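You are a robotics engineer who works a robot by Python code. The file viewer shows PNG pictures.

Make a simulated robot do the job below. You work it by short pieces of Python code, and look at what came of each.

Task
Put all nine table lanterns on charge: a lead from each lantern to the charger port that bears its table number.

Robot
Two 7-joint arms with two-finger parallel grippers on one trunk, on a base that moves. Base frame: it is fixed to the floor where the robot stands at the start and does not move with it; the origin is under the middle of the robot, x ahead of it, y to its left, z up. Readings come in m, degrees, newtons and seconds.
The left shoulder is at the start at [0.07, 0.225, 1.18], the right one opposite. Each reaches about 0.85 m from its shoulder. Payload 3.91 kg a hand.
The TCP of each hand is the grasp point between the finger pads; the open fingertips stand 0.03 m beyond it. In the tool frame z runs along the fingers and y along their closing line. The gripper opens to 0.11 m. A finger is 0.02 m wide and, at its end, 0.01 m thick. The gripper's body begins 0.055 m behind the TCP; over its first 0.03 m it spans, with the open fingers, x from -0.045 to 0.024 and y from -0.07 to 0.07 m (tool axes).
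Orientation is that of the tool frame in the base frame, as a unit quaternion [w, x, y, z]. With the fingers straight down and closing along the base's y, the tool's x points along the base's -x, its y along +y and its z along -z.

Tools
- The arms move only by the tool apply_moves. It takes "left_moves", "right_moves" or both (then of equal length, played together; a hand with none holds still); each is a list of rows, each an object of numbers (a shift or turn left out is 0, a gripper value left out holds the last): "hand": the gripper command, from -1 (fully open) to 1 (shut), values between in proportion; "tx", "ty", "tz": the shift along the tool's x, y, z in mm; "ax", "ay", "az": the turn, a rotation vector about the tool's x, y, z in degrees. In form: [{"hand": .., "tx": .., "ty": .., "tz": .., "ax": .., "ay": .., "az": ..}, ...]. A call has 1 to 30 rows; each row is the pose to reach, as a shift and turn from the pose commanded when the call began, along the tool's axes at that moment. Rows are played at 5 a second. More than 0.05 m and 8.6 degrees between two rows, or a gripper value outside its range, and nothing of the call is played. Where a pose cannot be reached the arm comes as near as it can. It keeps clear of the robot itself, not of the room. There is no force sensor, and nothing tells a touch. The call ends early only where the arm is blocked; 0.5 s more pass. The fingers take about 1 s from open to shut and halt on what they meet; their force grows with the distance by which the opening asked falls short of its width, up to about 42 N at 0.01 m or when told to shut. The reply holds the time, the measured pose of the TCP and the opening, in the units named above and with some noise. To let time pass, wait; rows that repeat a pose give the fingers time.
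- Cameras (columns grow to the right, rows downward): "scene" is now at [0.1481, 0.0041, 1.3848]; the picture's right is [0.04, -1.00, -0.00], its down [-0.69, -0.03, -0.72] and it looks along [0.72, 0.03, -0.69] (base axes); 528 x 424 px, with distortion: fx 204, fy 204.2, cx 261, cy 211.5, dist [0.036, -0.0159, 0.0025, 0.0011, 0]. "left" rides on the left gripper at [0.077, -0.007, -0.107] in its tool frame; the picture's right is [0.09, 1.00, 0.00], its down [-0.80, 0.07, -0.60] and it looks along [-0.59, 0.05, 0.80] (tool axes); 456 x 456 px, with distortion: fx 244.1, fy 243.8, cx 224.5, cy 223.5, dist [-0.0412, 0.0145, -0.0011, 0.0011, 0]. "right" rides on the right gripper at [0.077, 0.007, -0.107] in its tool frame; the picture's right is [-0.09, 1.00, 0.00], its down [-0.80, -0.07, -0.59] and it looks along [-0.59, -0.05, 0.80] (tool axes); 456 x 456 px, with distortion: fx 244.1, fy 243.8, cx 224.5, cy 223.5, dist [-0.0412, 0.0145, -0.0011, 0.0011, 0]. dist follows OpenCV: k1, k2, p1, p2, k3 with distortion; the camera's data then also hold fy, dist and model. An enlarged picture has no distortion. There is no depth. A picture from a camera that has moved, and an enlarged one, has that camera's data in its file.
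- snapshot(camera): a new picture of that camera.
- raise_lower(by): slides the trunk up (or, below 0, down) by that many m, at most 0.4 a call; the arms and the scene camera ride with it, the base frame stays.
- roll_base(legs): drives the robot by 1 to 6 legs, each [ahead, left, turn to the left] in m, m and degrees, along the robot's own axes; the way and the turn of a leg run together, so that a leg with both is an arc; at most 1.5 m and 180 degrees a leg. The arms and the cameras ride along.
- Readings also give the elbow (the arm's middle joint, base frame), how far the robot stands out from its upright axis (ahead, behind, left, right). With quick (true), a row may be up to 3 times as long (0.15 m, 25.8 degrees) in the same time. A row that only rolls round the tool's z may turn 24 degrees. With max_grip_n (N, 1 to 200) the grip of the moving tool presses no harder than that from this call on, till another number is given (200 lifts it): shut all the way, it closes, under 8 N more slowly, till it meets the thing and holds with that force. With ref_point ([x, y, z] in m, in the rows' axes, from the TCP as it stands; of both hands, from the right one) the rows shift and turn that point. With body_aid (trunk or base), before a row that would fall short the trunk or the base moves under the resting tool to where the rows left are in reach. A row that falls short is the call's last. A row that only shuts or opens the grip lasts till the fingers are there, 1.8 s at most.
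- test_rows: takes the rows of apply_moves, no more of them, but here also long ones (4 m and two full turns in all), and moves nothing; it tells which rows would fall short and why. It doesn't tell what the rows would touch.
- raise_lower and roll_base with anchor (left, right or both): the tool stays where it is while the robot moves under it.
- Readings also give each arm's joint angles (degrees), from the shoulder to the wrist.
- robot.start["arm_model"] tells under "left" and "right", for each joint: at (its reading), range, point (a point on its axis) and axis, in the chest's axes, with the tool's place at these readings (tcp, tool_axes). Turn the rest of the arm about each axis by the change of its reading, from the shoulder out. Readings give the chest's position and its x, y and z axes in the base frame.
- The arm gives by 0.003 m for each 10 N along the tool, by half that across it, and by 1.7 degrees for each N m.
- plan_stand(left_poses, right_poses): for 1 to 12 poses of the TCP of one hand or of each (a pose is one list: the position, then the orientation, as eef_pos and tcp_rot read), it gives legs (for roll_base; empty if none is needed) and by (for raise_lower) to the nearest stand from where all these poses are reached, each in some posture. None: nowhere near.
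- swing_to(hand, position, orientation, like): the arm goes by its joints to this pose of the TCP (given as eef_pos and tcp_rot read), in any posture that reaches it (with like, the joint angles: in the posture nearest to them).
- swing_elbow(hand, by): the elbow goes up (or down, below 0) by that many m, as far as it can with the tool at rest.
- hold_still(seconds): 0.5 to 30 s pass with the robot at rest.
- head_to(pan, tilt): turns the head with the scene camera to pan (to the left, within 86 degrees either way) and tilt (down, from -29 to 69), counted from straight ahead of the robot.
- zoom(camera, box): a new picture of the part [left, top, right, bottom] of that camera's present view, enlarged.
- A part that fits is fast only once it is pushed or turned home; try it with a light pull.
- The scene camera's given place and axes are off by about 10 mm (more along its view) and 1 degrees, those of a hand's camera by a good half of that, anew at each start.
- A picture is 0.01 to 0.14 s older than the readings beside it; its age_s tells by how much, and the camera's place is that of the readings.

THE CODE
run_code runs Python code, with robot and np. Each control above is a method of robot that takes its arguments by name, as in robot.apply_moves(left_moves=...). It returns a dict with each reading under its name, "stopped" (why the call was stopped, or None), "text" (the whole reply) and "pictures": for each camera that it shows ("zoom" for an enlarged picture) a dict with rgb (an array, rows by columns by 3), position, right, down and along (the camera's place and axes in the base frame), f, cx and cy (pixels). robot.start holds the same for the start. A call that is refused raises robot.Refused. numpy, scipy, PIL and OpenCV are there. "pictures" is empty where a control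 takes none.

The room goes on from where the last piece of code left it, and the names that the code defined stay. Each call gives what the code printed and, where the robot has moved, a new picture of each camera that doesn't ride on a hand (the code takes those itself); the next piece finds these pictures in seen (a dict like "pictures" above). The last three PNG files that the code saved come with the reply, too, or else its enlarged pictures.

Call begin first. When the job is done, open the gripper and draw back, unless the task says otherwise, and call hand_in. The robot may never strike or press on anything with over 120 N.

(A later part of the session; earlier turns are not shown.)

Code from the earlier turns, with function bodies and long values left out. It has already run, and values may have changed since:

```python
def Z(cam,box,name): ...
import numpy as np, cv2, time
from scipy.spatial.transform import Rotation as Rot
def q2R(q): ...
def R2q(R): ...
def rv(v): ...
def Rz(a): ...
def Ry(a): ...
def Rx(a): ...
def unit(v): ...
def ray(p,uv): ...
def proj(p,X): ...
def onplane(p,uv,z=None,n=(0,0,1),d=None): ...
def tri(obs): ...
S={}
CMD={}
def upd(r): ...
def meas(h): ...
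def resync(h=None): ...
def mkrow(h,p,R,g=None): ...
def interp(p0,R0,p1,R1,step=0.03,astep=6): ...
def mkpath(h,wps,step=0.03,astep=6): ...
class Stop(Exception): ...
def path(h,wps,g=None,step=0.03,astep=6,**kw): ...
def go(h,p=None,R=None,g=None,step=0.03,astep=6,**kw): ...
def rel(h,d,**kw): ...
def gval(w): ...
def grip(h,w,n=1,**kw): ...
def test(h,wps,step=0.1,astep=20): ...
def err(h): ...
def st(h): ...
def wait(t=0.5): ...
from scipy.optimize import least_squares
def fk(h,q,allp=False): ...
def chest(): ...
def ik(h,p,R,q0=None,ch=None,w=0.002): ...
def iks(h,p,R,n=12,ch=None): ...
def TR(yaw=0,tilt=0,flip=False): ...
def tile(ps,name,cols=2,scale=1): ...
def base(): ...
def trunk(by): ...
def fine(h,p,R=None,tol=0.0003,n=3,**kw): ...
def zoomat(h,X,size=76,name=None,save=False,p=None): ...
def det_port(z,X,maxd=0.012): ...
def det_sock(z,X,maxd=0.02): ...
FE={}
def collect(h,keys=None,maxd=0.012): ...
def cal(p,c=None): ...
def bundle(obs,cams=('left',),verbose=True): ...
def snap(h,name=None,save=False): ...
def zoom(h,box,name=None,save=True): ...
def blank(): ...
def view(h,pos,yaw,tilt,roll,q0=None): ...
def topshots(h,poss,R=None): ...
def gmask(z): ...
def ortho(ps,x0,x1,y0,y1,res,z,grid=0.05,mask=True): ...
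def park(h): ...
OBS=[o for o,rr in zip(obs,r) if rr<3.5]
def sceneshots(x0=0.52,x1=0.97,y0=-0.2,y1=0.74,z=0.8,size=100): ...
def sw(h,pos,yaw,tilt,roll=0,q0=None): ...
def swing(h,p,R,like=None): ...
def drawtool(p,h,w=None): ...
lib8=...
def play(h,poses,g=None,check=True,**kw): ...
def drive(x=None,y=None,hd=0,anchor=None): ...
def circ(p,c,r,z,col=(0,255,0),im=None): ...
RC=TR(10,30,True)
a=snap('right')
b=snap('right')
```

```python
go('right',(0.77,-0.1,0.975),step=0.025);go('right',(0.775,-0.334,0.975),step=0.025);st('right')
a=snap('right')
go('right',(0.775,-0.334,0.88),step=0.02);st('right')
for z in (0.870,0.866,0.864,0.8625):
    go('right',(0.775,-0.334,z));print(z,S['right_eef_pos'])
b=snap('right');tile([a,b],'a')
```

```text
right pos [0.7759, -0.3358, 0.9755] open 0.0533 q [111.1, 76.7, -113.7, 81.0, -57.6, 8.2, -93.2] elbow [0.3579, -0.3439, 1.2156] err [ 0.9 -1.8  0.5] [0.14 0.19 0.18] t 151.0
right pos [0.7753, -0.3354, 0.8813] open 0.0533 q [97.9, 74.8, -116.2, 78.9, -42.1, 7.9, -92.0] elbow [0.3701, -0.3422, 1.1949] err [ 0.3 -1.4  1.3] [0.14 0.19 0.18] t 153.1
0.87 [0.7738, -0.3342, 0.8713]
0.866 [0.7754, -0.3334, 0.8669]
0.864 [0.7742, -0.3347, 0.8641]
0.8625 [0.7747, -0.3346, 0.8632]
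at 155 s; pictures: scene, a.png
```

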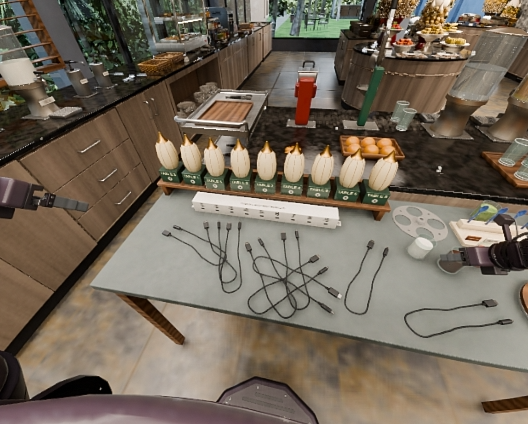

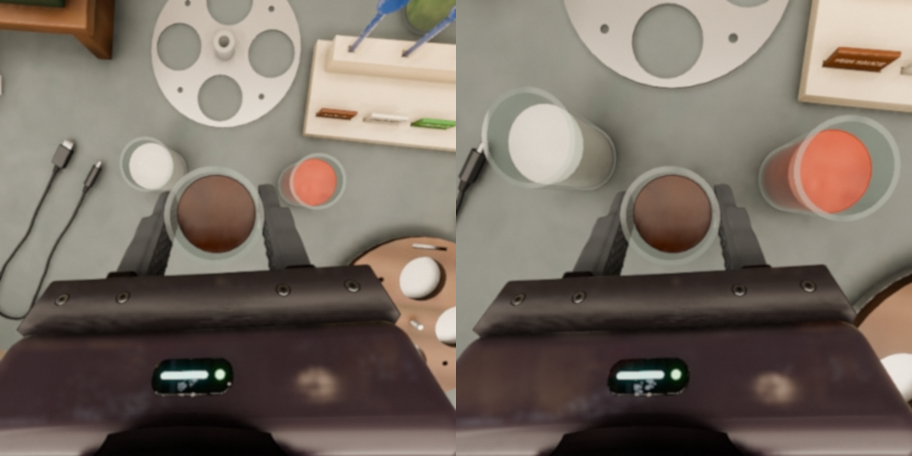

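```python
CUPP=meas('right')
grip('right',0.072,max_grip_n=200);rel('right',(0,0,0.05),step=0.02);a=snap('right');rel('right',(0,0,0.09));grip('right',0.11)
go('right',(0.76,-0.05,1.0),TR(0,50,True));go('right',(0.80,0.1,0.90));st('right')
lib9='''
def measure(h,keys,p=None,size=76,maxd=0.008):
    p=snap(h) if p is None else p;out=[]
    for k in keys:
        z=zoomat(h,FE[k],size,p=p)
        if z is None: continue
        d=det_port(z,FE[k],maxd) if k[0]=='p' else det_sock(z,FE[k],0.02)
        if d is not None: out.append((k,z,d[0]))
    return out
def camshift(ms):
    # how far the camera really is from its stated place, given the mapped features
    A=np.zeros((3,3));b=np.zeros(3)
    for k,z,uv in ms:
        v=ray(z,uv);M=np.eye(3)-np.outer(v,v);A+=M;b+=M@(FE[k]-z['position'])
    return np.linalg.solve(A,b)
'''
open('lib9.py','w').write(lib9); exec(lib9)
P0=np.array([0.80,0.1,0.90])
for d in [(0,0,0),(0,0,0),(1,0,0),(2,0,0),(2,1,0),(2,2,0),(2,2,1),(2,2,2),(2,2,0),(2,0,0),(0,0,0),(0,0,0),(10,0,0),(0,0,0)]:
    go('right',P0+np.array(d)/1000);ms=measure('right',['p7','p8','p9','s9','s4'])
    c=camshift(ms);pm=meas('right')[0]
    print(d,'read',((pm-P0)*1000).round(1),'cam',((pm+c-P0)*1000).round(2),len(ms),S['right_tcp_rot'])
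tile([a],'a')
```

```text
right pos [0.8014, 0.0999, 0.8995] open 0.1098 q [92.3, 27.0, -111.8, 100.2, -48.4, -48.3, -27.4] elbow [0.5482, -0.1766, 1.1939] err [ 1.4 -0.1 -0.5] [0.11 0.2  0.3 ] t 164.9
(0, 0, 0) read [ 0.8 -0.1 -0.1] cam [ 0.7   0.32 -0.25] 5 [-0.001, 0.907, 0.002, 0.421]
(0, 0, 0) read [ 0.7 -0.2 -0.1] cam [ 0.54  0.29 -0.19] 5 [-0.001, 0.907, 0.002, 0.421]
(1, 0, 0) read [ 0.8 -0.3 -0.1] cam [ 0.57  0.25 -0.24] 5 [-0.001, 0.907, 0.002, 0.421]
(2, 0, 0) read [ 2.8 -0.4  1.1] cam [ 2.06 -0.63  1.26] 5 [-0.001, 0.907, 0.002, 0.421]
(2, 1, 0) read [2.9 0.  1.4] cam [ 2.21 -0.25  1.75] 5 [-0.001, 0.907, 0.002, 0.421]
(2, 2, 0) read [3.  0.9 0.9] cam [2.09 0.64 1.33] 5 [-0.001, 0.907, 0.002, 0.421]
(2, 2, 1) read [2.6 2.  1.5] cam [2.16 1.81 2.25] 5 [-0.001, 0.907, 0.002, 0.421]
(2, 2, 2) read [2.7 2.  1.6] cam [2.3  1.82 2.39] 5 [-0.001, 0.907, 0.002, 0.421]
(2, 2, 0) read [2.1 2.6 1.2] cam [0.93 2.31 0.96] 5 [-0.001, 0.907, 0.002, 0.421]
(2, 0, 0) read [2.3 0.3 0.2] cam [ 2.86  0.58 -0.6 ] 5 [-0.002, 0.907, 0.003, 0.421]
(0, 0, 0) read [ 0.7 -0.1  0.4] cam [0.56 0.11 1.12] 5 [-0.001, 0.907, 0.002, 0.421]
(0, 0, 0) read [ 0.6  0.6 -0.3] cam [ 0.04 -0.23  0.21] 5 [-0.001, 0.907, 0.002, 0.421]
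(10, 0, 0) read [11.4 -1.6  1.3] cam [12.15 -1.51  0.5 ] 5 [-0.001, 0.907, 0.002, 0.421]
(0, 0, 0) read [ 0.8 -0.2 -1. ] cam [ 0.55  0.95 -0.96] 5 [-0.001, 0.907, 0.002, 0.421]
at 172 s; pictures: scene, a.png
```

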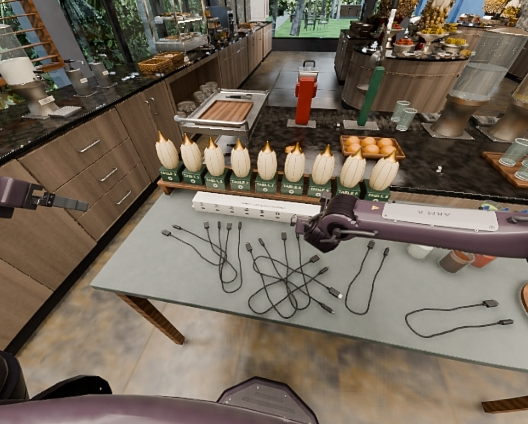

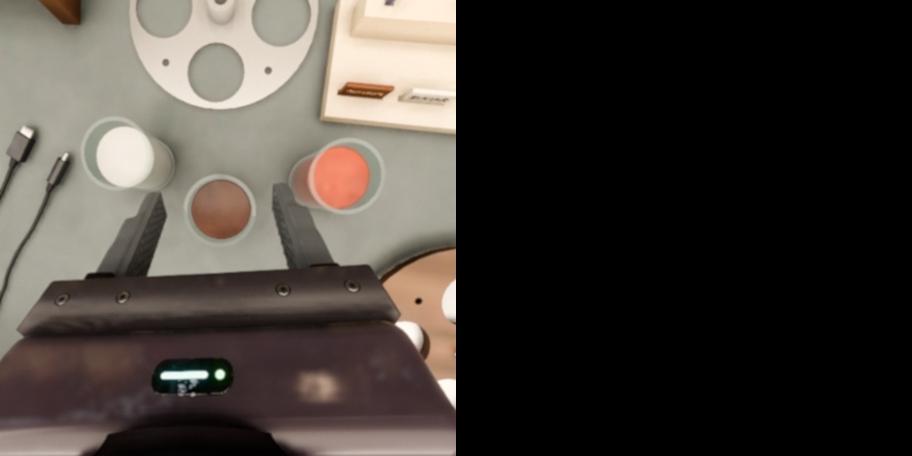

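```python
def posefit(ms,prior=True):
    # camera's true place and turn from mapped features (small correction, base axes)
    c0=ms[0][1]['position']
    V=np.array([ray(z,uv) for k,z,uv in ms]);X=np.array([FE[k] for k,z,uv in ms])
    def f(x):
        v=V@Rot.from_rotvec(x[3:]).as_matrix().T;D=X-c0-x[:3]
        return np.r_[np.cross(v,D).ravel()/0.00015,x[:3]/0.003,x[3:]/0.002]
    return least_squares(f,np.zeros(6),x_scale=1e-3).x
def trial(ds,step=0.03,rep=1):
    for d in ds:
        P=P0+np.array(d)/1000
        play('right',mkpath('right',[(P,None)],step)+[(P,CMD['right'][1])]*(rep-1));ms=measure('right',['p7','p8','p9','s9','s4'])
        c=camshift(ms);pm=meas('right')[0]
        print(d,'read err',((pm-P)*1000).round(1),'cam err',((pm+c-P)*1000).round(1),S['right_joint angles'],S['chest position'])
trial([(i,0,0) for i in range(-5,12,1)])
print()
trial([(11+i*0.4,0,0) for i in range(1,10,1)])
blank()
```

```text
(-5, 0, 0) read err [ 0.2 -1.5  1.3] cam err [-0.2 -2.5  2. ] [92.1, 27.6, -111.3, 101.3, -49.2, -48.9, -27.0] [0.2074, 0.171, 1.1911]
(-4, 0, 0) read err [-0.7 -1.5  1.1] cam err [-1.3 -2.5  1.8] [92.1, 27.6, -111.3, 101.3, -49.2, -48.9, -27.0] [0.2075, 0.1711, 1.1911]
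(-3, 0, 0) read err [ 0.5 -0.4  0.4] cam err [-0.7 -1.7  1. ] [92.1, 27.5, -111.3, 101.1, -49.1, -48.7, -27.2] [0.2074, 0.1711, 1.1911]
(-2, 0, 0) read err [ 0.9  0.7 -0.5] cam err [1.  1.1 0.4] [92.1, 27.4, -111.3, 100.7, -48.8, -48.6, -27.5] [0.2075, 0.171, 1.1911]
(-1, 0, 0) read err [ 1.4 -1.   0.2] cam err [ 2.2 -1.9  1.4] [92.1, 27.3, -111.3, 100.5, -48.7, -48.4, -27.6] [0.2075, 0.171, 1.1911]
(0, 0, 0) read err [ 1.2 -0.1  0. ] cam err [1.3 0.  0.8] [92.1, 27.3, -111.3, 100.3, -48.6, -48.3, -27.8] [0.2075, 0.171, 1.1911]
(1, 0, 0) read err [ 0.7 -1.1  0.2] cam err [ 0.6 -1.6 -0.3] [92.1, 27.3, -111.4, 100.2, -48.4, -48.3, -27.9] [0.2075, 0.1711, 1.1911]
(2, 0, 0) read err [ 1.6 -1.3 -0.3] cam err [ 1.5 -1.8  0.2] [92.1, 27.3, -111.4, 100.0, -48.2, -48.1, -28.1] [0.2075, 0.1711, 1.1911]
(3, 0, 0) read err [0.3 0.5 1.5] cam err [ 0.6 -0.   2.2] [92.1, 27.2, -111.4, 99.8, -48.1, -48.0, -28.3] [0.2075, 0.171, 1.1911]
(4, 0, 0) read err [ 0.4 -0.7  1.1] cam err [ 0.  -1.6  1. ] [92.2, 27.2, -111.4, 99.5, -48.0, -47.8, -28.5] [0.2075, 0.1711, 1.1911]
(5, 0, 0) read err [ 0.5 -1.1 -0.7] cam err [ 0.8 -0.9 -0.4] [92.1, 27.1, -111.5, 99.3, -47.7, -47.7, -28.7] [0.2076, 0.1711, 1.1911]
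(6, 0, 0) read err [-0.1 -0.7 -0.2] cam err [-0.  -0.6  0.2] [92.1, 27.1, -111.4, 99.2, -47.8, -47.7, -28.7] [0.2075, 0.1711, 1.1911]
(7, 0, 0) read err [ 0.7  0.8 -0.8] cam err [ 1.5 -0.1 -0.3] [92.1, 27.0, -111.5, 98.9, -47.5, -47.5, -29.0] [0.2075, 0.1711, 1.1911]
(8, 0, 0) read err [-0.4  0.8 -0.9] cam err [ 0.4 -0.1 -0.4] [92.1, 27.0, -111.5, 98.9, -47.5, -47.5, -29.0] [0.2075, 0.1711, 1.1911]
(9, 0, 0) read err [-0.8 -0.5 -0.9] cam err [-1.9 -0.4 -1.6] [92.1, 27.0, -111.5, 98.7, -47.3, -47.4, -29.2] [0.2075, 0.1711, 1.1911]
(10, 0, 0) read err [ 0.1 -0.3  0.2] cam err [-0.5 -0.8  0.5] [92.1, 26.9, -111.5, 98.4, -47.2, -47.2, -29.4] [0.2075, 0.1711, 1.1911]
(11, 0, 0) read err [ 0.6  0.4 -0.9] cam err [ 0.4  0.9 -0.7] [92.0, 26.7, -111.6, 98.1, -47.0, -47.1, -29.5] [0.2076, 0.1711, 1.1911]

(11.4, 0, 0) read err [ 0.4  0.1 -0.6] cam err [ 0.1  0.5 -0.4] [92.1, 26.7, -111.6, 98.1, -47.0, -47.1, -29.6] [0.2075, 0.1711, 1.1911]
(11.8, 0, 0) read err [ 1.5 -1.  -0.8] cam err [ 1.5 -2.  -1. ] [92.1, 26.7, -111.6, 97.8, -46.9, -46.9, -29.7] [0.2075, 0.1711, 1.1911]
(12.2, 0, 0) read err [ 1.1 -0.8 -0.7] cam err [ 1.  -1.8 -0.8] [92.1, 26.7, -111.6, 97.8, -46.9, -46.9, -29.7] [0.2075, 0.1711, 1.1911]
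(12.6, 0, 0) read err [ 0.6 -0.7 -0.7] cam err [ 0.6 -1.7 -0.8] [92.1, 26.7, -111.6, 97.8, -46.9, -46.9, -29.7] [0.2075, 0.1711, 1.1911]
(13.0, 0, 0) read err [ 1.1 -0.9 -1.1] cam err [ 1.8 -1.7  0.5] [92.1, 26.7, -111.6, 97.7, -46.8, -46.8, -29.9] [0.2076, 0.1711, 1.1911]
(13.4, 0, 0) read err [ 0.6 -1.  -1. ] cam err [ 1.2 -1.9  0.6] [92.1, 26.7, -111.6, 97.7, -46.8, -46.8, -29.9] [0.2075, 0.1711, 1.1911]
(13.8, 0, 0) read err [ 0.3 -1.1 -1. ] cam err [ 0.9 -1.9  0.6] [92.2, 26.7, -111.6, 97.7, -46.8, -46.8, -29.9] [0.2075, 0.1711, 1.1911]
(14.2, 0, 0) read err [ 1.1 -0.2  0.7] cam err [-0.7 -0.4  1.7] [92.2, 26.7, -111.6, 97.5, -46.7, -46.6, -30.1] [0.2075, 0.1711, 1.1911]
(14.6, 0, 0) read err [ 1.1 -0.5  0.8] cam err [ 1.  -0.8  0.6] [92.1, 26.5, -111.6, 97.3, -46.6, -46.7, -30.1] [0.2075, 0.1711, 1.1911]
at 184 s; pictures: scene, blank.png
```

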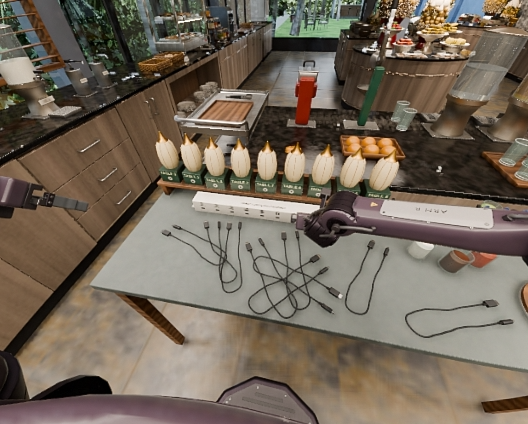

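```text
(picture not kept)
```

```python
sz=[]
for h,k,z,uv,c in OBS:
    if k[0]=='p' and h!='scene':
        z=cal(z);P=onplane(z,c,n=(1,0,0),d=FE[k][0]);(cy,cz),(a,b),an=cv2.minAreaRect((P[:,1:]*1000).astype(np.float32));sz.append(sorted([a,b]))
print('port',np.median(sz,0))
sz=[]
for h,k,z,uv,c in OBS:
    if k[0]=='s' and h!='scene':
        z=cal(z);P=onplane(z,c,n=(1,0,0),d=FE[k][0]);(cy,cz),(a,b),an=cv2.fitEllipse((P[:,1:]*1000).astype(np.float32));sz.append(sorted([a,b]))
print('ring',np.median(sz,0))
xs=np.array([FE['p%d'%n] for n in range(1,10)]);pf=np.polyfit(range(9),xs,1);print(pf)
for n in range(1,10): FE['p%d'%n]=np.array([pf[1][0]+pf[0][0]*(n-1),xs[:,1].mean()-0.06*(n-5),0.8223])
go('right',(0.75,0.03,0.93),TR(0,70,True));go('right',(0.78,0.04,0.87),TR(0,85,True));st('right')
a=zoomat('right',FE['p9'],50);
go('right',(0.78,0.04,0.93));go('right',(0.84,0.06,0.93),TR(0,85,True))
b=zoomat('right',FE['s9'],60);c=snap('right')
go('right',(0.76,-0.1,1.0),TR(0,60,True))
tile([a,b,c],'a',3)
```

```text
port [ 5.7327 13.3635]
ring [17.0727 17.3104]
[[ 0.0001 -0.06   -0.0001]
 [ 0.8727  0.5193  0.8225]]
right pos [0.7805, 0.0408, 0.8704] open 0.1098 q [41.5, 37.0, -95.8, 95.3, 67.0, -37.5, -138.4] elbow [0.4368, -0.2217, 0.9996] err [0.5 0.8 0.4] [-0.09 -0.06 -0.24] t 189.8
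at 194 s; pictures: scene, a.png
```

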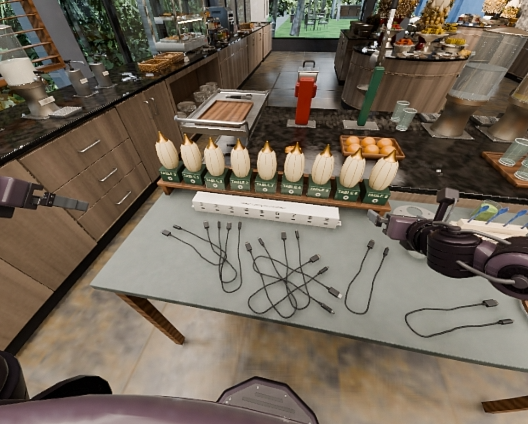

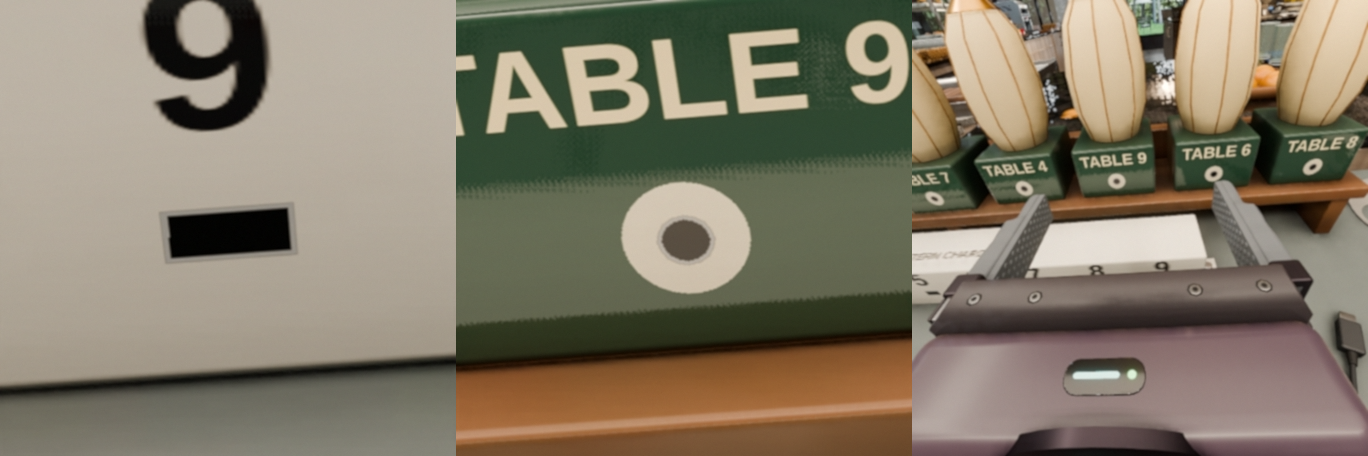

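```python
lib10='''
from scipy.optimize import minimize
from scipy.ndimage import map_coordinates
ZT=0.800
DIM={'f':dict(l=0.028,w=0.016,h=0.009,n=0.008),'r':dict(l=0.028,w=0.011,h=0.011,n=0.009)}
def verts(kind,part='body'):
    d=DIM[kind]
    if part=='body':
        xs=(-d['l']/2,d['l']/2)
        if kind=='f':
            c=0.0006;cs=[(a*(d['w']/2-c*i),b*(d['h']/2-c*(1-i))) for a in(-1,1) for b in(-1,1) for i in(0,1)]
        else: r=d['w']/2/np.cos(np.pi/8);cs=[(r*np.cos(t),r*np.sin(t)) for t in np.arange(8)*np.pi/4+np.pi/8]
        return np.array([(x,y,z) for x in xs for y,z in cs])
    x0=d['l']/2
    if kind=='f': return np.array([(x,a*0.006,b*0.00225) for x in(x0,x0+d['n']-0.001) for a in(-1,1) for b in(-1,1)]+[(x0+d['n'],a*0.0055,b*0.0015) for a in(-1,1) for b in(-1,1)])
    return np.array([(x,r*np.cos(t),r*np.sin(t)) for x,r in((x0,.00275),(x0+d['n']-.002,.00275),(x0+d['n']-.0007,.002),(x0+d['n'],.0007)) for t in np.arange(12)*np.pi/6])
def pj(p,X):
    D=X-p['position'];d=D@p['along'];return np.stack([D@p['right']/d*p['f']+p['cx'],D@p['down']/d*p['f']+p['cy']],-1)
def hull(p,V,c,R): return cv2.convexHull(pj(p,c+V@R.T).astype(np.float32))[:,0,:].astype(float)
def edgescore(p,g,V,c,R,off=0.0005):
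    H=hull(p,V,c,R);s=p['f']/((c-p['position'])@p['along'])
    E=np.roll(H,-1,0)-H;L=np.linalg.norm(E,axis=1)+1e-9;cum=np.r_[0,np.cumsum(L)];t=(np.arange(160)+.5)/160*cum[-1]
    i=np.searchsorted(cum,t)-1;P=H[i]+E[i]*((t-cum[i])/L[i])[:,None];N=np.stack([E[i,1],-E[i,0]],1)/L[i,None]
    N*=np.sign(((P-H.mean(0))*N).sum(1))[:,None]
    a=map_coordinates(g,(P+N*off*s).T[::-1],order=1,mode='nearest');b=map_coordinates(g,(P-N*off*s).T[::-1],order=1,mode='nearest')
    return np.mean(np.clip(a-b,-0.3,0.6))
def lg(p,s): return np.log(cv2.GaussianBlur(p['rgb'][:,:,1].astype(np.float32),(0,0),s)+15)
def fitplug(kind,pics,x,y,yaw,rng=0.006,arng=12,z=None):
    V=verts(kind);z=ZT+DIM[kind]['h']/2 if z is None else z
    G=[lg(p,4) for p in pics]
    f=lambda v,G,off:-sum(edgescore(p,g,V,np.array([v[0]/1000,v[1]/1000,z]),Rz(v[2]),off) for p,g in zip(pics,G))/len(pics)
    cand=sorted([(f((a,b,c),G,0.0012),a,b,c) for a in x*1000+np.arange(-rng,rng+1e-6,0.002)*1000 for b in y*1000+np.arange(-rng,rng+1e-6,0.002)*1000 for c in yaw+np.arange(-arng,arng+1,6)])
    G1=[lg(p,1.5) for p in pics];best=None
    for c in cand[:4]:
        v=np.array(c[1:])
        for GG,off,sp in((G,0.001,1.),(G1,0.0004,0.4)):
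            s=minimize(f,v,args=(GG,off),method='Nelder-Mead',options=dict(initial_simplex=v+np.r_[np.zeros((1,3)),np.diag([1,1,3])*sp],xatol=0.02,fatol=1e-4));v=s.x
        if best is None or s.fun<best.fun: best=s
    return np.array([best.x[0]/1000,best.x[1]/1000,z]),best.x[2],-best.fun
def drawplug(p,kind,c,R,im=None):
    im=p['rgb'].copy() if im is None else im
    for part,col in(('body',(0,255,0)),('nose',(255,0,255))):
        cv2.polylines(im,[np.round(hull(p,verts(kind,part),c,R)*16).astype(np.int32)],True,col,1,cv2.LINE_AA,4)
    return im
TILT=50
def grasp_pose(kind,c,yaw,tilt=None,clear=0.0012,back=0.003):
    t=np.radians(TILT if tilt is None else tilt);fw=Rz(yaw)[:,0]
    dxl=0.03*np.sin(t)-0.01*np.cos(t);dzl=-0.03*np.cos(t)-0.01*np.sin(t)
    p=np.array(c)-fw*(back+dxl);p[2]=ZT+clear-dzl
    return p,TR(yaw,np.degrees(t),True)
'''
open('lib10.py','w').write(lib10); exec(lib10)
park('right');print(drive(0.2,0.22))
p,R=grasp_pose('f',(0.81,0.485,0.8045),30);print(p)
sw('left',(p[0]-0.02,p[1],1.0),30,50);st('left')
go('left',p+[0,0,0.05]);st('left')
a=zoomat('left',(0.81,0.485,0.805),76)
t0=time.time();c,yaw,sc=fitplug('f',[a],0.81,0.485,30);print(c,yaw,sc,time.time()-t0)
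b=zoomat('left',(0.815,0.437,0.805),76)
c2,yaw2,sc=fitplug('r',[b],0.815,0.437,22);print(c2,yaw2,sc)
tile([drawplug(a,'f',c,Rz(yaw)),drawplug(b,'r',c2,Rz(yaw2))],'a')
```

```text
[ 0.2005  0.2179 -0.1   ]
[0.7931 0.4752 0.8281]
left pos [0.7731, 0.4746, 0.9994] open 0.1099 q [118.4, 37.0, -124.7, 110.5, -75.4, -34.1, 11.1] elbow [0.4938, 0.6128, 1.298] err [ 0.  -0.6 -0.6] [ 0.03  0.22 -0.3 ] t 202.8
left pos [0.793, 0.4772, 0.8783] open 0.1099 q [99.4, 34.5, -125.6, 98.7, -61.7, -46.7, 3.5] elbow [0.5253, 0.6041, 1.2208] err [-0.1  2.   0.2] [ 0.14 -0.02 -0.4 ] t 204.5
[0.8055 0.4822 0.8045] 28.436716242673327 0.2470712661743164 0.3737218379974365
[0.8145 0.4344 0.8055] 20.30305832783253 0.4702504277229309
at 205 s; pictures: scene, a.png
```

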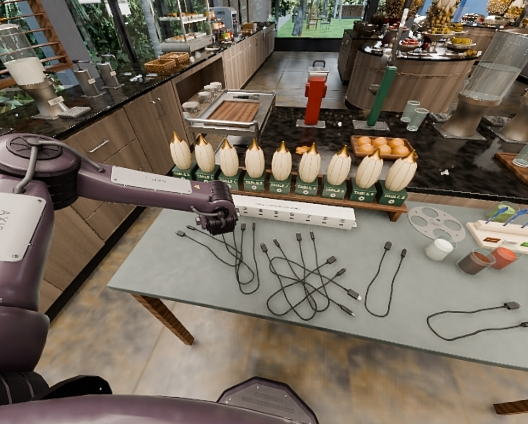

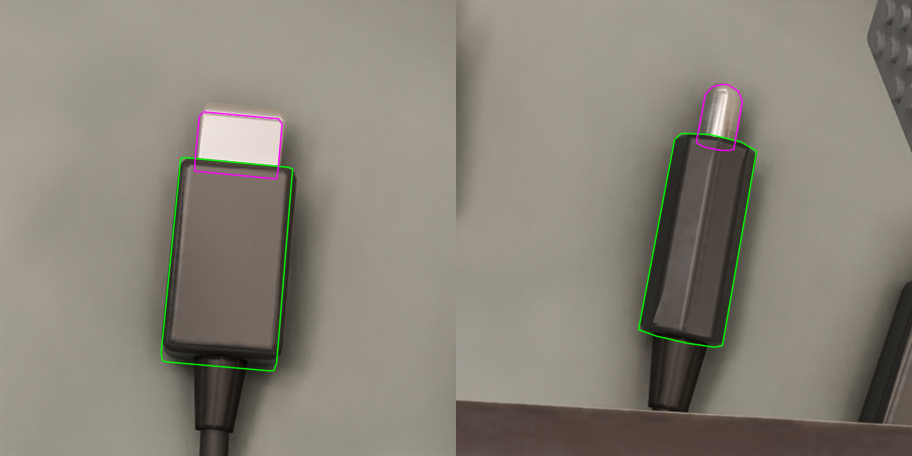

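```python
DIM['f'].update(h=0.008,n=0.009)
grip('left',0.03)
p,R=grasp_pose('f',c,yaw,clear=0.0018)
go('left',p+[0,0,0.015],R,step=0.02)
a=zoomat('left',c,76);c,yaw,sc=fitplug('f',[a],c[0],c[1],yaw,0.002,0);print(c,yaw,sc)
p,R=grasp_pose('f',c,yaw,clear=0.0018)
go('left',p,R,step=0.005);st('left')
b=zoomat('left',c,76);c1,yaw1,sc=fitplug('f',[b],c[0],c[1],yaw,0.002,0);print(c1,yaw1,sc)
P,Rm=meas('left');print('in tool',Rm.T@(c1-P))
tile([drawplug(a,'f',c,Rz(yaw)),drawplug(b,'f',c1,Rz(yaw1))],'a')
```

```text
[0.8051 0.4828 0.804 ] 28.645632118177545 0.21850135922431946
left pos [0.7877, 0.4725, 0.8285] open 0.0298 q [92.3, 33.7, -126.7, 95.1, -53.0, -51.2, -2.0] elbow [0.5291, 0.5992, 1.1903] err [-0.2 -0.9 -0.2] [ 0.03  0.1  -0.26] t 207.9
[0.806  0.4808 0.804 ] 29.22421685052721 0.14832469820976257
in tool [-0.0058  0.0014  0.0311]
at 208 s; pictures: scene, a.png
```

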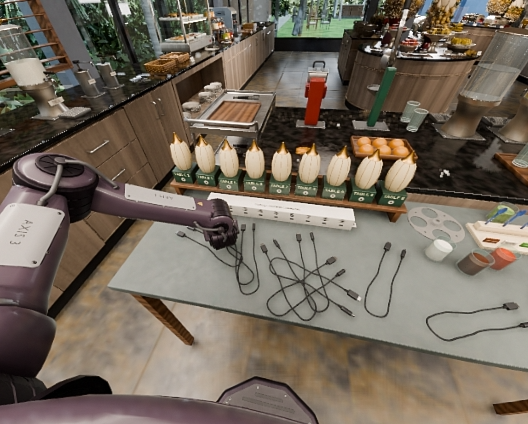

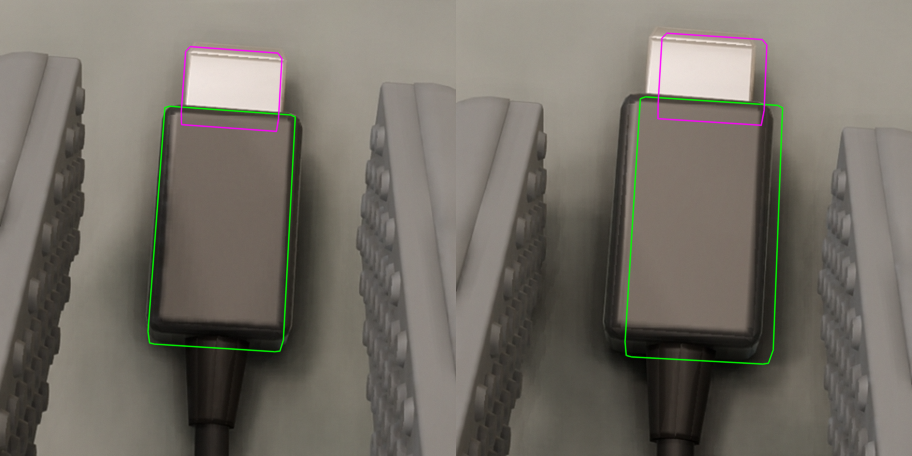

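```python
print(grip('left',0));a=zoomat('left',c,76)
rel('left',(0,0,0.02),step=0.007);st('left')
P,Rm=meas('left');b=zoom('left',[175,135,251,211],save=False)
RI=TR(0,50,True)
tipT=np.array([-0.0058,0,0.0311])+RI.T@np.array([0.023,0,0]);print(tipT)
go('left',FE['p1']-RI@tipT+[-0.025,0,0.005],RI,step=0.012,astep=5)
go('left',FE['p1']-RI@tipT+[-0.010,0,0.0],RI,step=0.008);st('left')
sw('right',(0.72,0.25,1.0),65,80,q0=[50,60,-70,110,-15,0,-110]);st('right')
go('right',(0.775,0.35,0.90),TR(65,82,True));st('right')
c_=zoom('left',[175,110,251,186],'i0',False);d=snap('right');e=zoomat('right',FE['p1']+[-0.02,0,0],76,'i1');f=snap('left')
tile([a,b,c_,d,e,f],'a',3)
```

```text
0.0156
left pos [0.7881, 0.4729, 0.8487] open 0.0156 q [94.2, 35.1, -124.8, 97.2, -56.4, -50.5, -1.2] elbow [0.524, 0.6069, 1.2017] err [ 0.2 -0.5 -0. ] [-0.03  0.09 -0.41] t 209.9
[0.009  0.     0.0487]
left pos [0.8201, 0.52, 0.8463] open 0.0156 q [90.8, 58.9, -124.0, 98.3, -11.7, -31.1, -66.7] elbow [0.438, 0.6964, 1.18] err [ 0.5  0.7 -0.4] [-0.15 -0.16  0.06] t 213.0
right pos [0.7205, 0.2497, 0.9997] open 0.1098 q [54.5, 50.1, -74.1, 111.5, -8.6, 2.6, -115.9] elbow [0.4412, -0.2212, 1.0743] err [ 0.5 -0.3 -0.3] [0.11 0.18 0.11] t 216.8
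right pos [0.7759, 0.35, 0.8987] open 0.1098 q [51.3, 24.3, -80.7, 81.2, -0.3, 8.3, -125.3] elbow [0.4926, -0.1073, 1.0188] err [ 0.9  0.  -1.3] [ 0.05 -0.09 -0.07] t 218.6
at 219 s; pictures: scene, a.png
```

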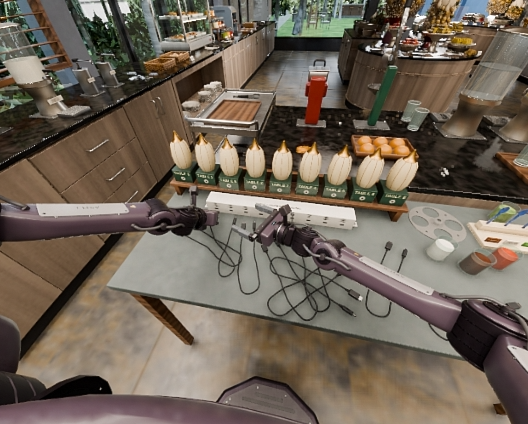

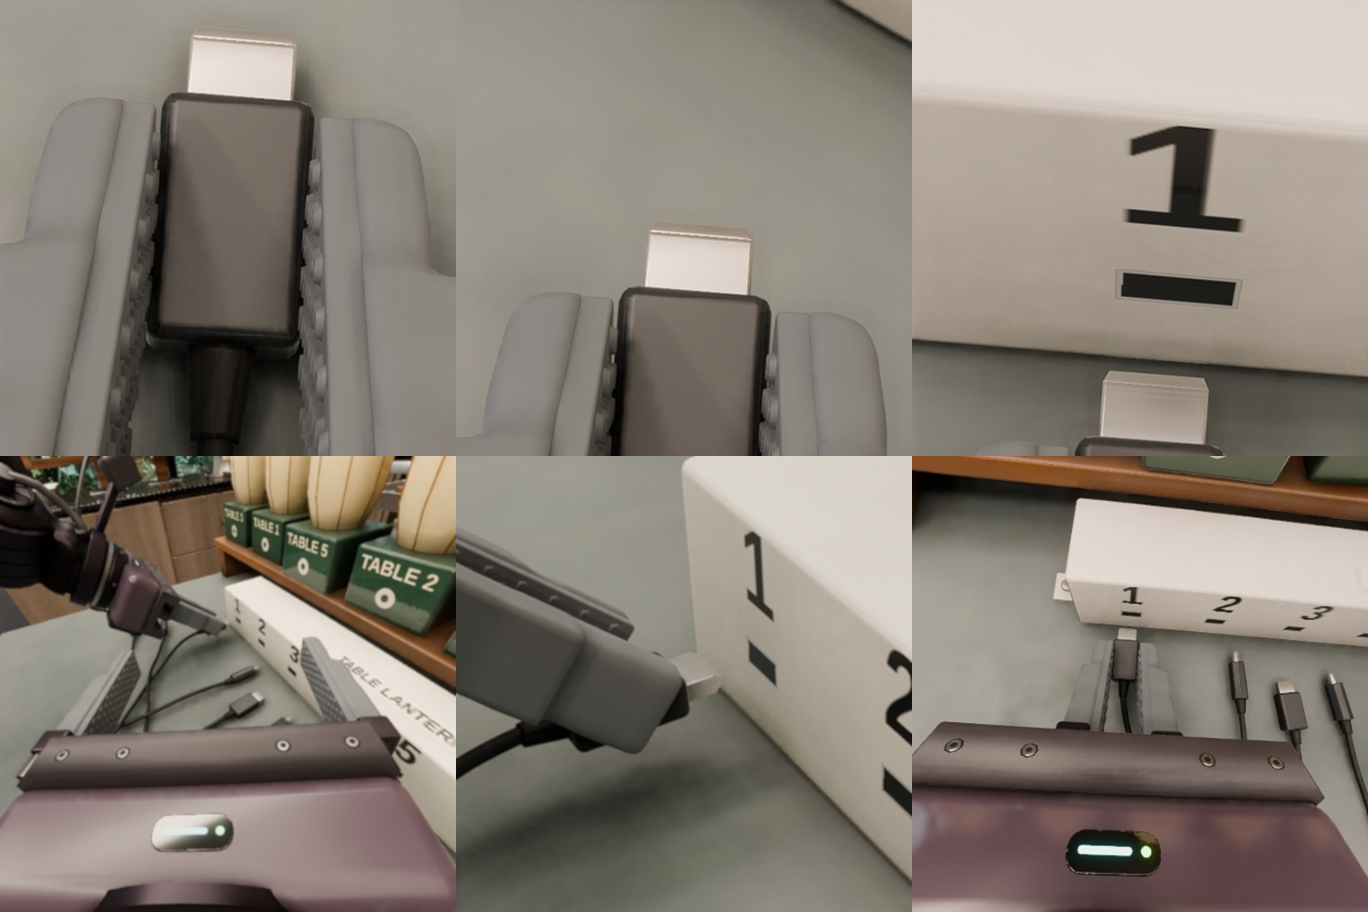

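```python
lib11='''
def pnp(h,keys,size=76):
    ms=measure(h,keys,size=size)
    if len(ms)<1: raise Stop('no features')
    x=posefit(ms);Rc=Rot.from_rotvec(x[3:]).as_matrix()
    def fix(p):
        q=dict(p);q['position']=p['position']+x[:3]
        for k in('right','down','along'): q[k]=Rc@p[k]
        return q
    P,R=meas(h);c0=ms[0][1]['position']
    res=[np.linalg.norm(np.cross(ray(fix(z),uv),FE[k]-fix(z)['position']))*1000 for k,z,uv in ms]
    return dict(fix=fix,P=c0+x[:3]+Rc@(P-c0),R=Rc@R,x=x,keys=[m[0] for m in ms],res=np.round(res,2))
def crop(p,X,half,scale):
    u,v=proj(p,X);M=np.array([[scale,0,half*scale-u*scale],[0,scale,half*scale-v*scale]])
    q=dict(p);q['rgb']=cv2.warpAffine(p['rgb'],M,(int(2*half*scale),)*2,flags=cv2.INTER_CUBIC)
    q['f']=p['f']*scale;q['cx']=(p['cx']-u+half)*scale;q['cy']=(p['cy']-v+half)*scale;return q
def wire(p,kind,tip,R,im=None):
    im=p['rgb'].copy() if im is None else im;d=DIM[kind];c=tip-R[:,0]*(d['l']/2+d['n'])
    return drawplug(p,kind,c,R,im)
def mark(im,p,X,col=(255,0,0),r=3):
    u=proj(p,X);cv2.circle(im,tuple(np.round(u*16).astype(int)),r*16,col,1,cv2.LINE_AA,4);return im
'''
open('lib11.py','w').write(lib11); exec(lib11)
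A=pnp('left',['p1','p2','p3']);B=pnp('right',['p1','p2','p3','s1','s5'][:3])
for Q in(A,B): print(Q['keys'],Q['res'],Q['x'][:3]*1000,np.degrees(Q['x'][3:]))
tip=A['P']+A['R']@tipT;print(tip-FE['p1'])
za=A['fix'](zoomat('left',tip,76));zb=B['fix'](zoomat('right',tip,60))
ca=crop(za,tip-[0.005,0,0],114,2);cb=crop(zb,tip-[0.005,0,0],114,2)
Rp=A['R']@RI.T
tile([ca,cb,wire(ca,'f',tip,Rp),wire(cb,'f',tip,Rp)],'a')
```

```text
['p1', 'p2', 'p3'] [0.06 0.04 0.06] [-0.8387 -0.6246 -0.1875] [-0.0288  0.0037  0.0626]
['p1', 'p2', 'p3'] [0.02 0.03 0.01] [0.5043 0.941  0.2104] [ 0.0015 -0.003  -0.0084]
[-0.0104  0.0014 -0.0015]
at 219 s; pictures: a.png
```

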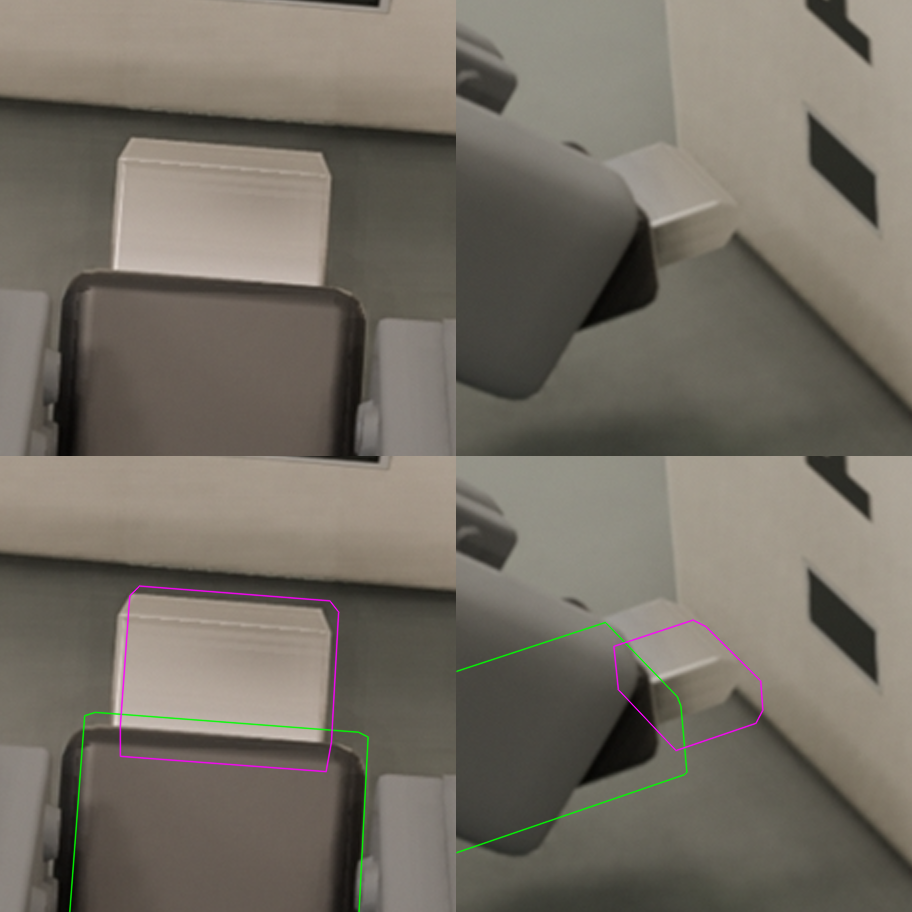

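```python
for nm,u1,u2 in (('near shoulder',(329,177),(262,203)),('near tip top',(321,153),(282,203)),('far tip top',(132,139),(214,144))):
    X,r=tri([(ca,u1),(cb,u2)]);print(nm,(X-FE['p1'])*1000,r)
X,r=tri([(ca,(329,177)),(cb,(262,203))])
for nm,u in (('near shoulder',(262,203)),('near top root',(196,226)),('near bottom root',(202,268)),('near bottom shoulder',(268,245))):
    print(nm,(onplane(cb,u,n=(0,1,0),d=X[1])-FE['p1'])*1000)
for nm,u in (('body front top',(193,218)),('body front bottom',(202,303)),('body bottom mid',(123,331))):
    print(nm,(onplane(cb,u,n=(0,1,0),d=X[1]-0.002)-FE['p1'])*1000)
for u in ((120,160),(329,177),(114,270),(324,285)): print((onplane(ca,u,X[2])-FE['p1'])*1000)
blank()
```

```text
near shoulder [-14.1732  -4.0474   3.5233] [0.13, 0.13]
near tip top [-12.154   -3.574    2.5163] [0.01, 0.01]
far tip top [-13.2244   7.1681   3.6953] [0.39, 0.39]
near shoulder [-14.297   -4.0474   3.4797]
near top root [-20.7742  -4.0474   3.3633]
near bottom root [-20.5797  -4.0474  -0.9743]
near bottom shoulder [-14.0396  -4.0474  -0.8777]
body front top [-21.8186  -6.0474   5.5599]
body front bottom [-21.729   -6.0474  -3.0955]
body bottom mid [-29.4739  -6.0474  -3.2364]
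[-14.0488   7.709    3.5233]
[-14.0317  -4.0657   3.5233]
[-20.6489   7.5629   3.5233]
[-20.5355  -4.1525   3.5233]
at 219 s; pictures: blank.png
```

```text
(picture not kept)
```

```python
DIM['f'].update(h=0.0088,n=0.0088,w=0.0165); ZT=0.8018
HOLD={}
tipT=A['R'].T@(FE['p1']+np.array([-12.2,1.8,1.27])/1000-A['P']);print(tipT)
lib12='''
BOX=[172,150,248,226]
def inhand(h):
    box=BOX if h=='left' else [176,152,252,228]
    return zoom(h,box,save=False)
def slip(h):
    a=HOLD[h]['ref']['rgb'].astype(np.float32).mean(2);b=inhand(h)['rgb'].astype(np.float32).mean(2)
    u,v=HOLD[h]['tmpl'];T=a[v-45:v+45,u-45:u+45]
    m=cv2.matchTemplate(b,T,cv2.TM_CCOEFF_NORMED);_,mx,_,loc=cv2.minMaxLoc(m[max(0,v-45-60):v-45+60,u-45-30:u-45+30])
    return np.round(np.array([loc[0]-30,loc[1]+max(0,v-45-60)-(v-45)])*0.11,1),round(mx,2)
def tipnow(h):
    H=HOLD[h];Q=pnp(h,H['keys']);t=Q['P']+Q['R']@H['tip'];H['Q']=Q
    return t,H['Rt'].T@(t-FE[H['tgt']])*1000
def lag(h):
    H=HOLD[h];P,R=CMD[h];Q=H['Q']
    return H['Rt'].T@((P+R@H['tip'])-(Q['P']+Q['R']@H['tip']))*1000
def nudge(h,d,**kw): return rel(h,HOLD[h]['Rt']@np.array(d,float)/1000,**kw)
def align(h,gap=2.5,tol=0.5,n=7):
    H=HOLD[h];t,e=tipnow(h);lags=[lag(h)]
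    for i in range(n):
        want=np.array([-gap,0,0])
        if np.all(np.abs(e-want)<[1.0,tol,tol]) and i>0: break
        d=want-e
        if i>0: d=d*0.7
        nudge(h,d,step=0.005);t,e=tipnow(h);lags.append(lag(h));print(' align',e.round(1),'lag',lags[-1].round(1))
    H['lag0']=np.mean(lags,0)
    return e
def push(h,steps,maxlag=3.0,lat=0.0):
    H=HOLD[h]
    for s in steps:
        nudge(h,[s,0,0]);t,e=tipnow(h);l=lag(h)-H['lag0']
        print(' push',e.round(1),'lag',l.round(1),'slip',*slip(h))
        if l[0]>maxlag: break
    return e,l
'''
open('lib12.py','w').write(lib12); exec(lib12)
HOLD['left']=dict(kind='f',tip=tipT,keys=['p1','p2','p3'],tgt='p1',Rt=np.eye(3))
ref=inhand('left');Q=pnp('left',['p1','p2','p3'])
P,R=meas('left');u=proj(ref,P+R@(tipT-RI.T@np.array([0.037,0,-0.003])));print(u)
HOLD['left'].update(ref=ref,tmpl=tuple(u.astype(int)))
align('left')
push('left',[2,1.5,1.5],maxlag=2)
a=inhand('left');b=zoomat('right',FE['p1'],60)
tile([ref,a,b],'a',3)
```

```text
[ 0.01   -0.0004  0.0456]
[242.2417 449.61  ]
 align [-2.7 -2.5 -0.7] lag [0.6 1.1 2.1]
 align [-3.9  1.2  1.4] lag [ 2.  -0.8  0.6]
 align [-2.7  0.1 -0.7] lag [ 1.8 -0.5  1.7]
 align [-3.  -0.3 -1.1] lag [ 2.2 -0.2  2.7]
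 align [-2.2 -0.1  0.9] lag [ 1.8 -0.2  1.5]
 align [-2.  -0.2  0.9] lag [1.4 0.  0.8]
 align [-2.   0.3  0.7] lag [ 1.  -0.4  0.3]
 push [-1.6 -0.8  0.2] lag [ 1.3  1.  -0.5] slip [0. 0.] 0.99
 push [ 0.1 -0.3  0.1] lag [ 1.   0.6 -0.5] slip [0. 0.] 0.99
 push [ 2.1 -1.5  0.9] lag [ 0.5  1.7 -1.3] slip [0. 0.] 1.0
at 225 s; pictures: scene, a.png
```

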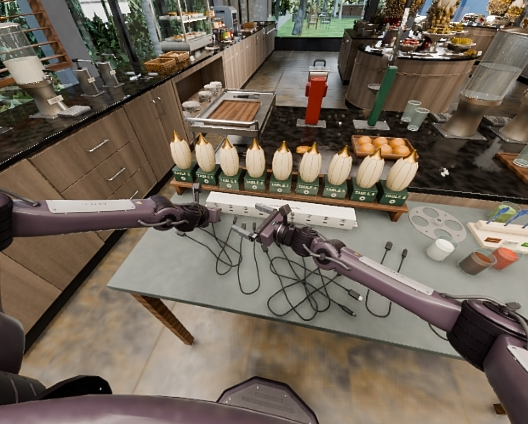

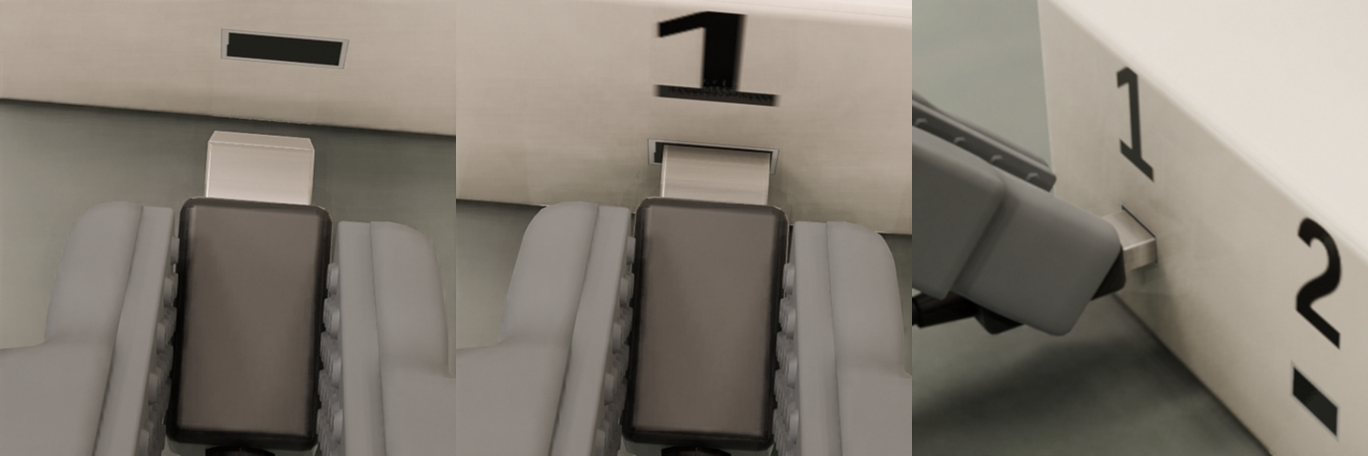

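```python
HOLD['left']['keys']=['p2','p3','p4']
nudge('left',[0,0.7,-0.3])
push('left',[1.5,1.5,1.5,1.5,1.5,1,1],maxlag=3.2)
a=inhand('left');b=zoomat('right',FE['p1'],60)
tile([a,b],'a',2)
```

```text
push [ 1.   0.9 -1.1] lag [3.1 0.  0.4] slip [0. 0.] 0.99
 push [ 4.7 -1.3  0.3] lag [ 0.9  2.2 -1. ] slip [0. 0.] 0.99
 push [5.1 0.1 0.5] lag [ 2.1  0.8 -1.1] slip [0. 0.] 0.99
 push [4.9 1.  0.2] lag [ 3.7 -0.  -0.9] slip [0. 0.] 0.99
at 228 s; pictures: scene, a.png
```

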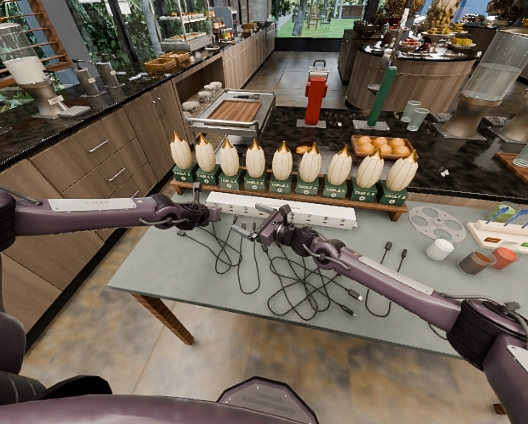

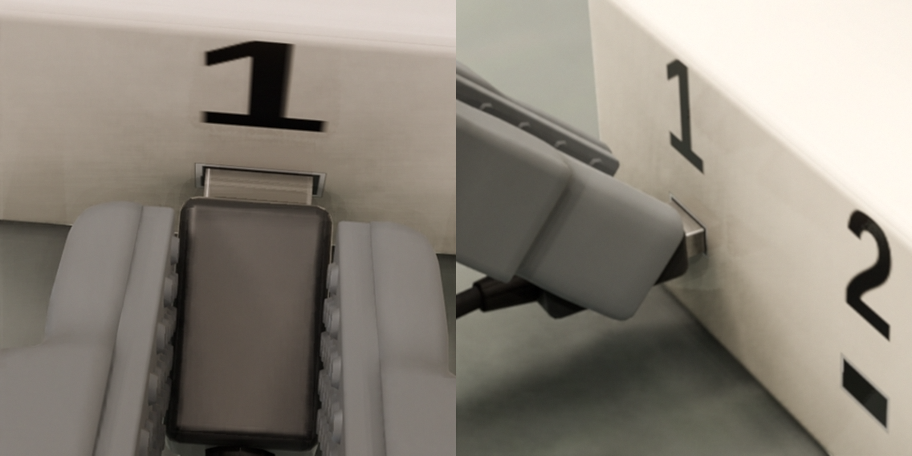

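```python
push('left',[1,1,1,1,1,1,1],maxlag=5.5)
a=inhand('left');b=zoomat('right',FE['p1'],60)
tile([a,b],'a',2)
```

```text
push [6.5 1.2 0.3] lag [ 3.1 -0.3 -0.9] slip [0. 0.] 0.99
 push [ 5.9 -0.3 -0.2] lag [ 4.7  1.2 -0.4] slip [0. 0.] 0.99
 push [7.1 0.3 0.7] lag [ 4.6  0.7 -1.4] slip [0. 0.] 0.99
 push [7.4 0.2 0.6] lag [ 5.2  0.8 -1.2] slip [0. 0.] 0.99
 push [ 7.8 -1.3  1.3] lag [ 5.9  2.2 -1.9] slip [0. 0.] 1.0
at 231 s; pictures: scene, a.png
```

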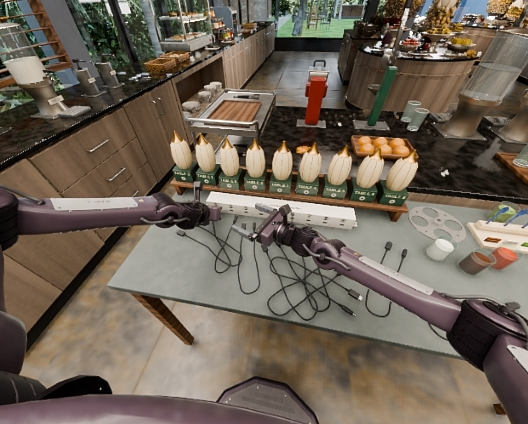

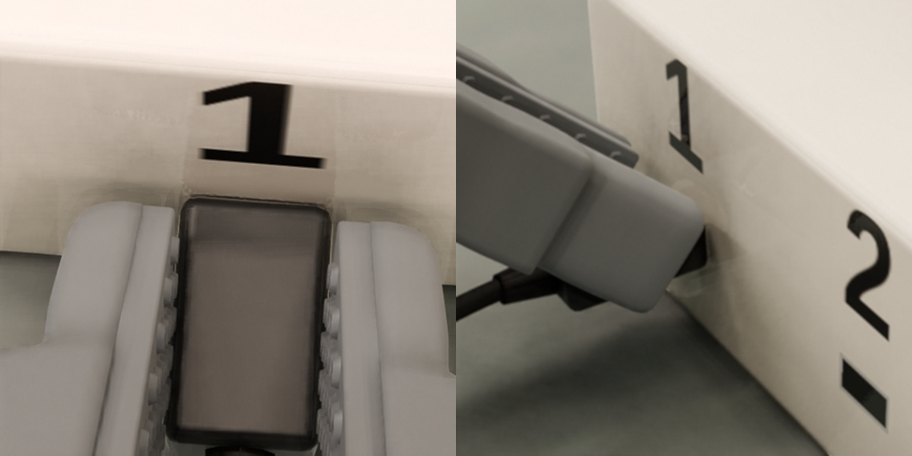

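```python
push('left',[1,1],maxlag=8)
a=zoomat('right',FE['p1'],50)
push('left',[-3,-2,-2,-1,-1,-1],maxlag=20)
b=zoomat('right',FE['p1'],50);c=inhand('left')
tile([a,b,c],'a',3)
```

```text
push [7.4 0.6 0.6] lag [ 7.3  0.4 -1.2] slip [0. 0.] 0.99
 push [7.4 0.6 0.5] lag [ 8.2  0.3 -1.2] slip [0. 0.] 0.99
 push [7.4 0.5 0.5] lag [ 5.3  0.4 -1.1] slip [0. 0.] 1.0
 push [8.3 0.3 1.5] lag [ 2.4  0.7 -2.1] slip [0. 0.] 1.0
 push [ 8.  -0.2  1.7] lag [ 0.6  1.2 -2.3] slip [0. 0.] 0.99
 push [ 8.  -0.3  1.8] lag [-0.4  1.2 -2.4] slip [0. 0.] 0.99
 push [ 8.  -1.   0.6] lag [-1.4  1.9 -1.2] slip [0. 0.] 0.99
 push [8.8 0.8 0.4] lag [-3.1  0.1 -1. ] slip [0. 0.] 1.0
at 234 s; pictures: scene, a.png
```

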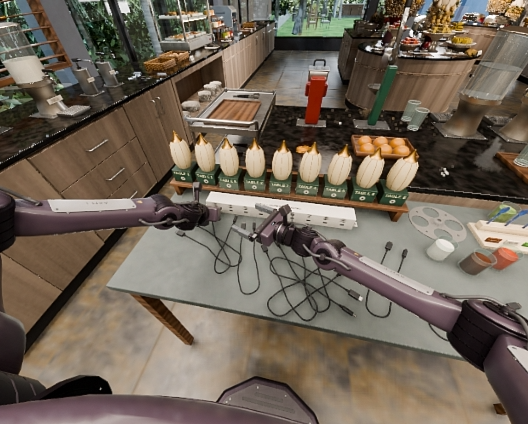

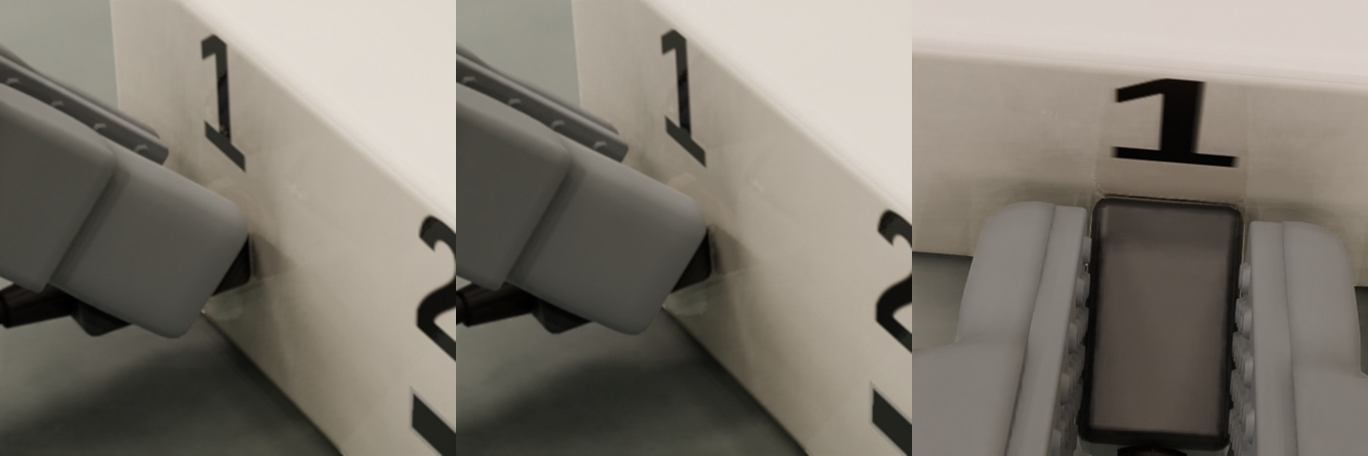

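```python
push('left',[3,3],maxlag=20);push('left',[-2.5],maxlag=20)
grip('left',0.03)
rel('left',(-0.008,0,0.012),step=0.008);rel('left',(-0.01,0,0.03))
a=zoomat('left',FE['p1']+[-0.015,0,0],76);b=zoomat('right',FE['p1']+[-0.015,0,0],60)
c=snap('left')
tile([a,b,c],'a',3)
```

```text
push [8.7 0.6 0.2] lag [-0.1  0.3 -0.9] slip [0. 0.] 1.0
 push [6.9 0.2 0.6] lag [ 4.7  0.8 -1.2] slip [0. 0.] 1.0
 push [6.9 0.  0.4] lag [ 2.2  0.9 -1. ] slip [0. 0.] 0.99
at 238 s; pictures: scene, a.png
```

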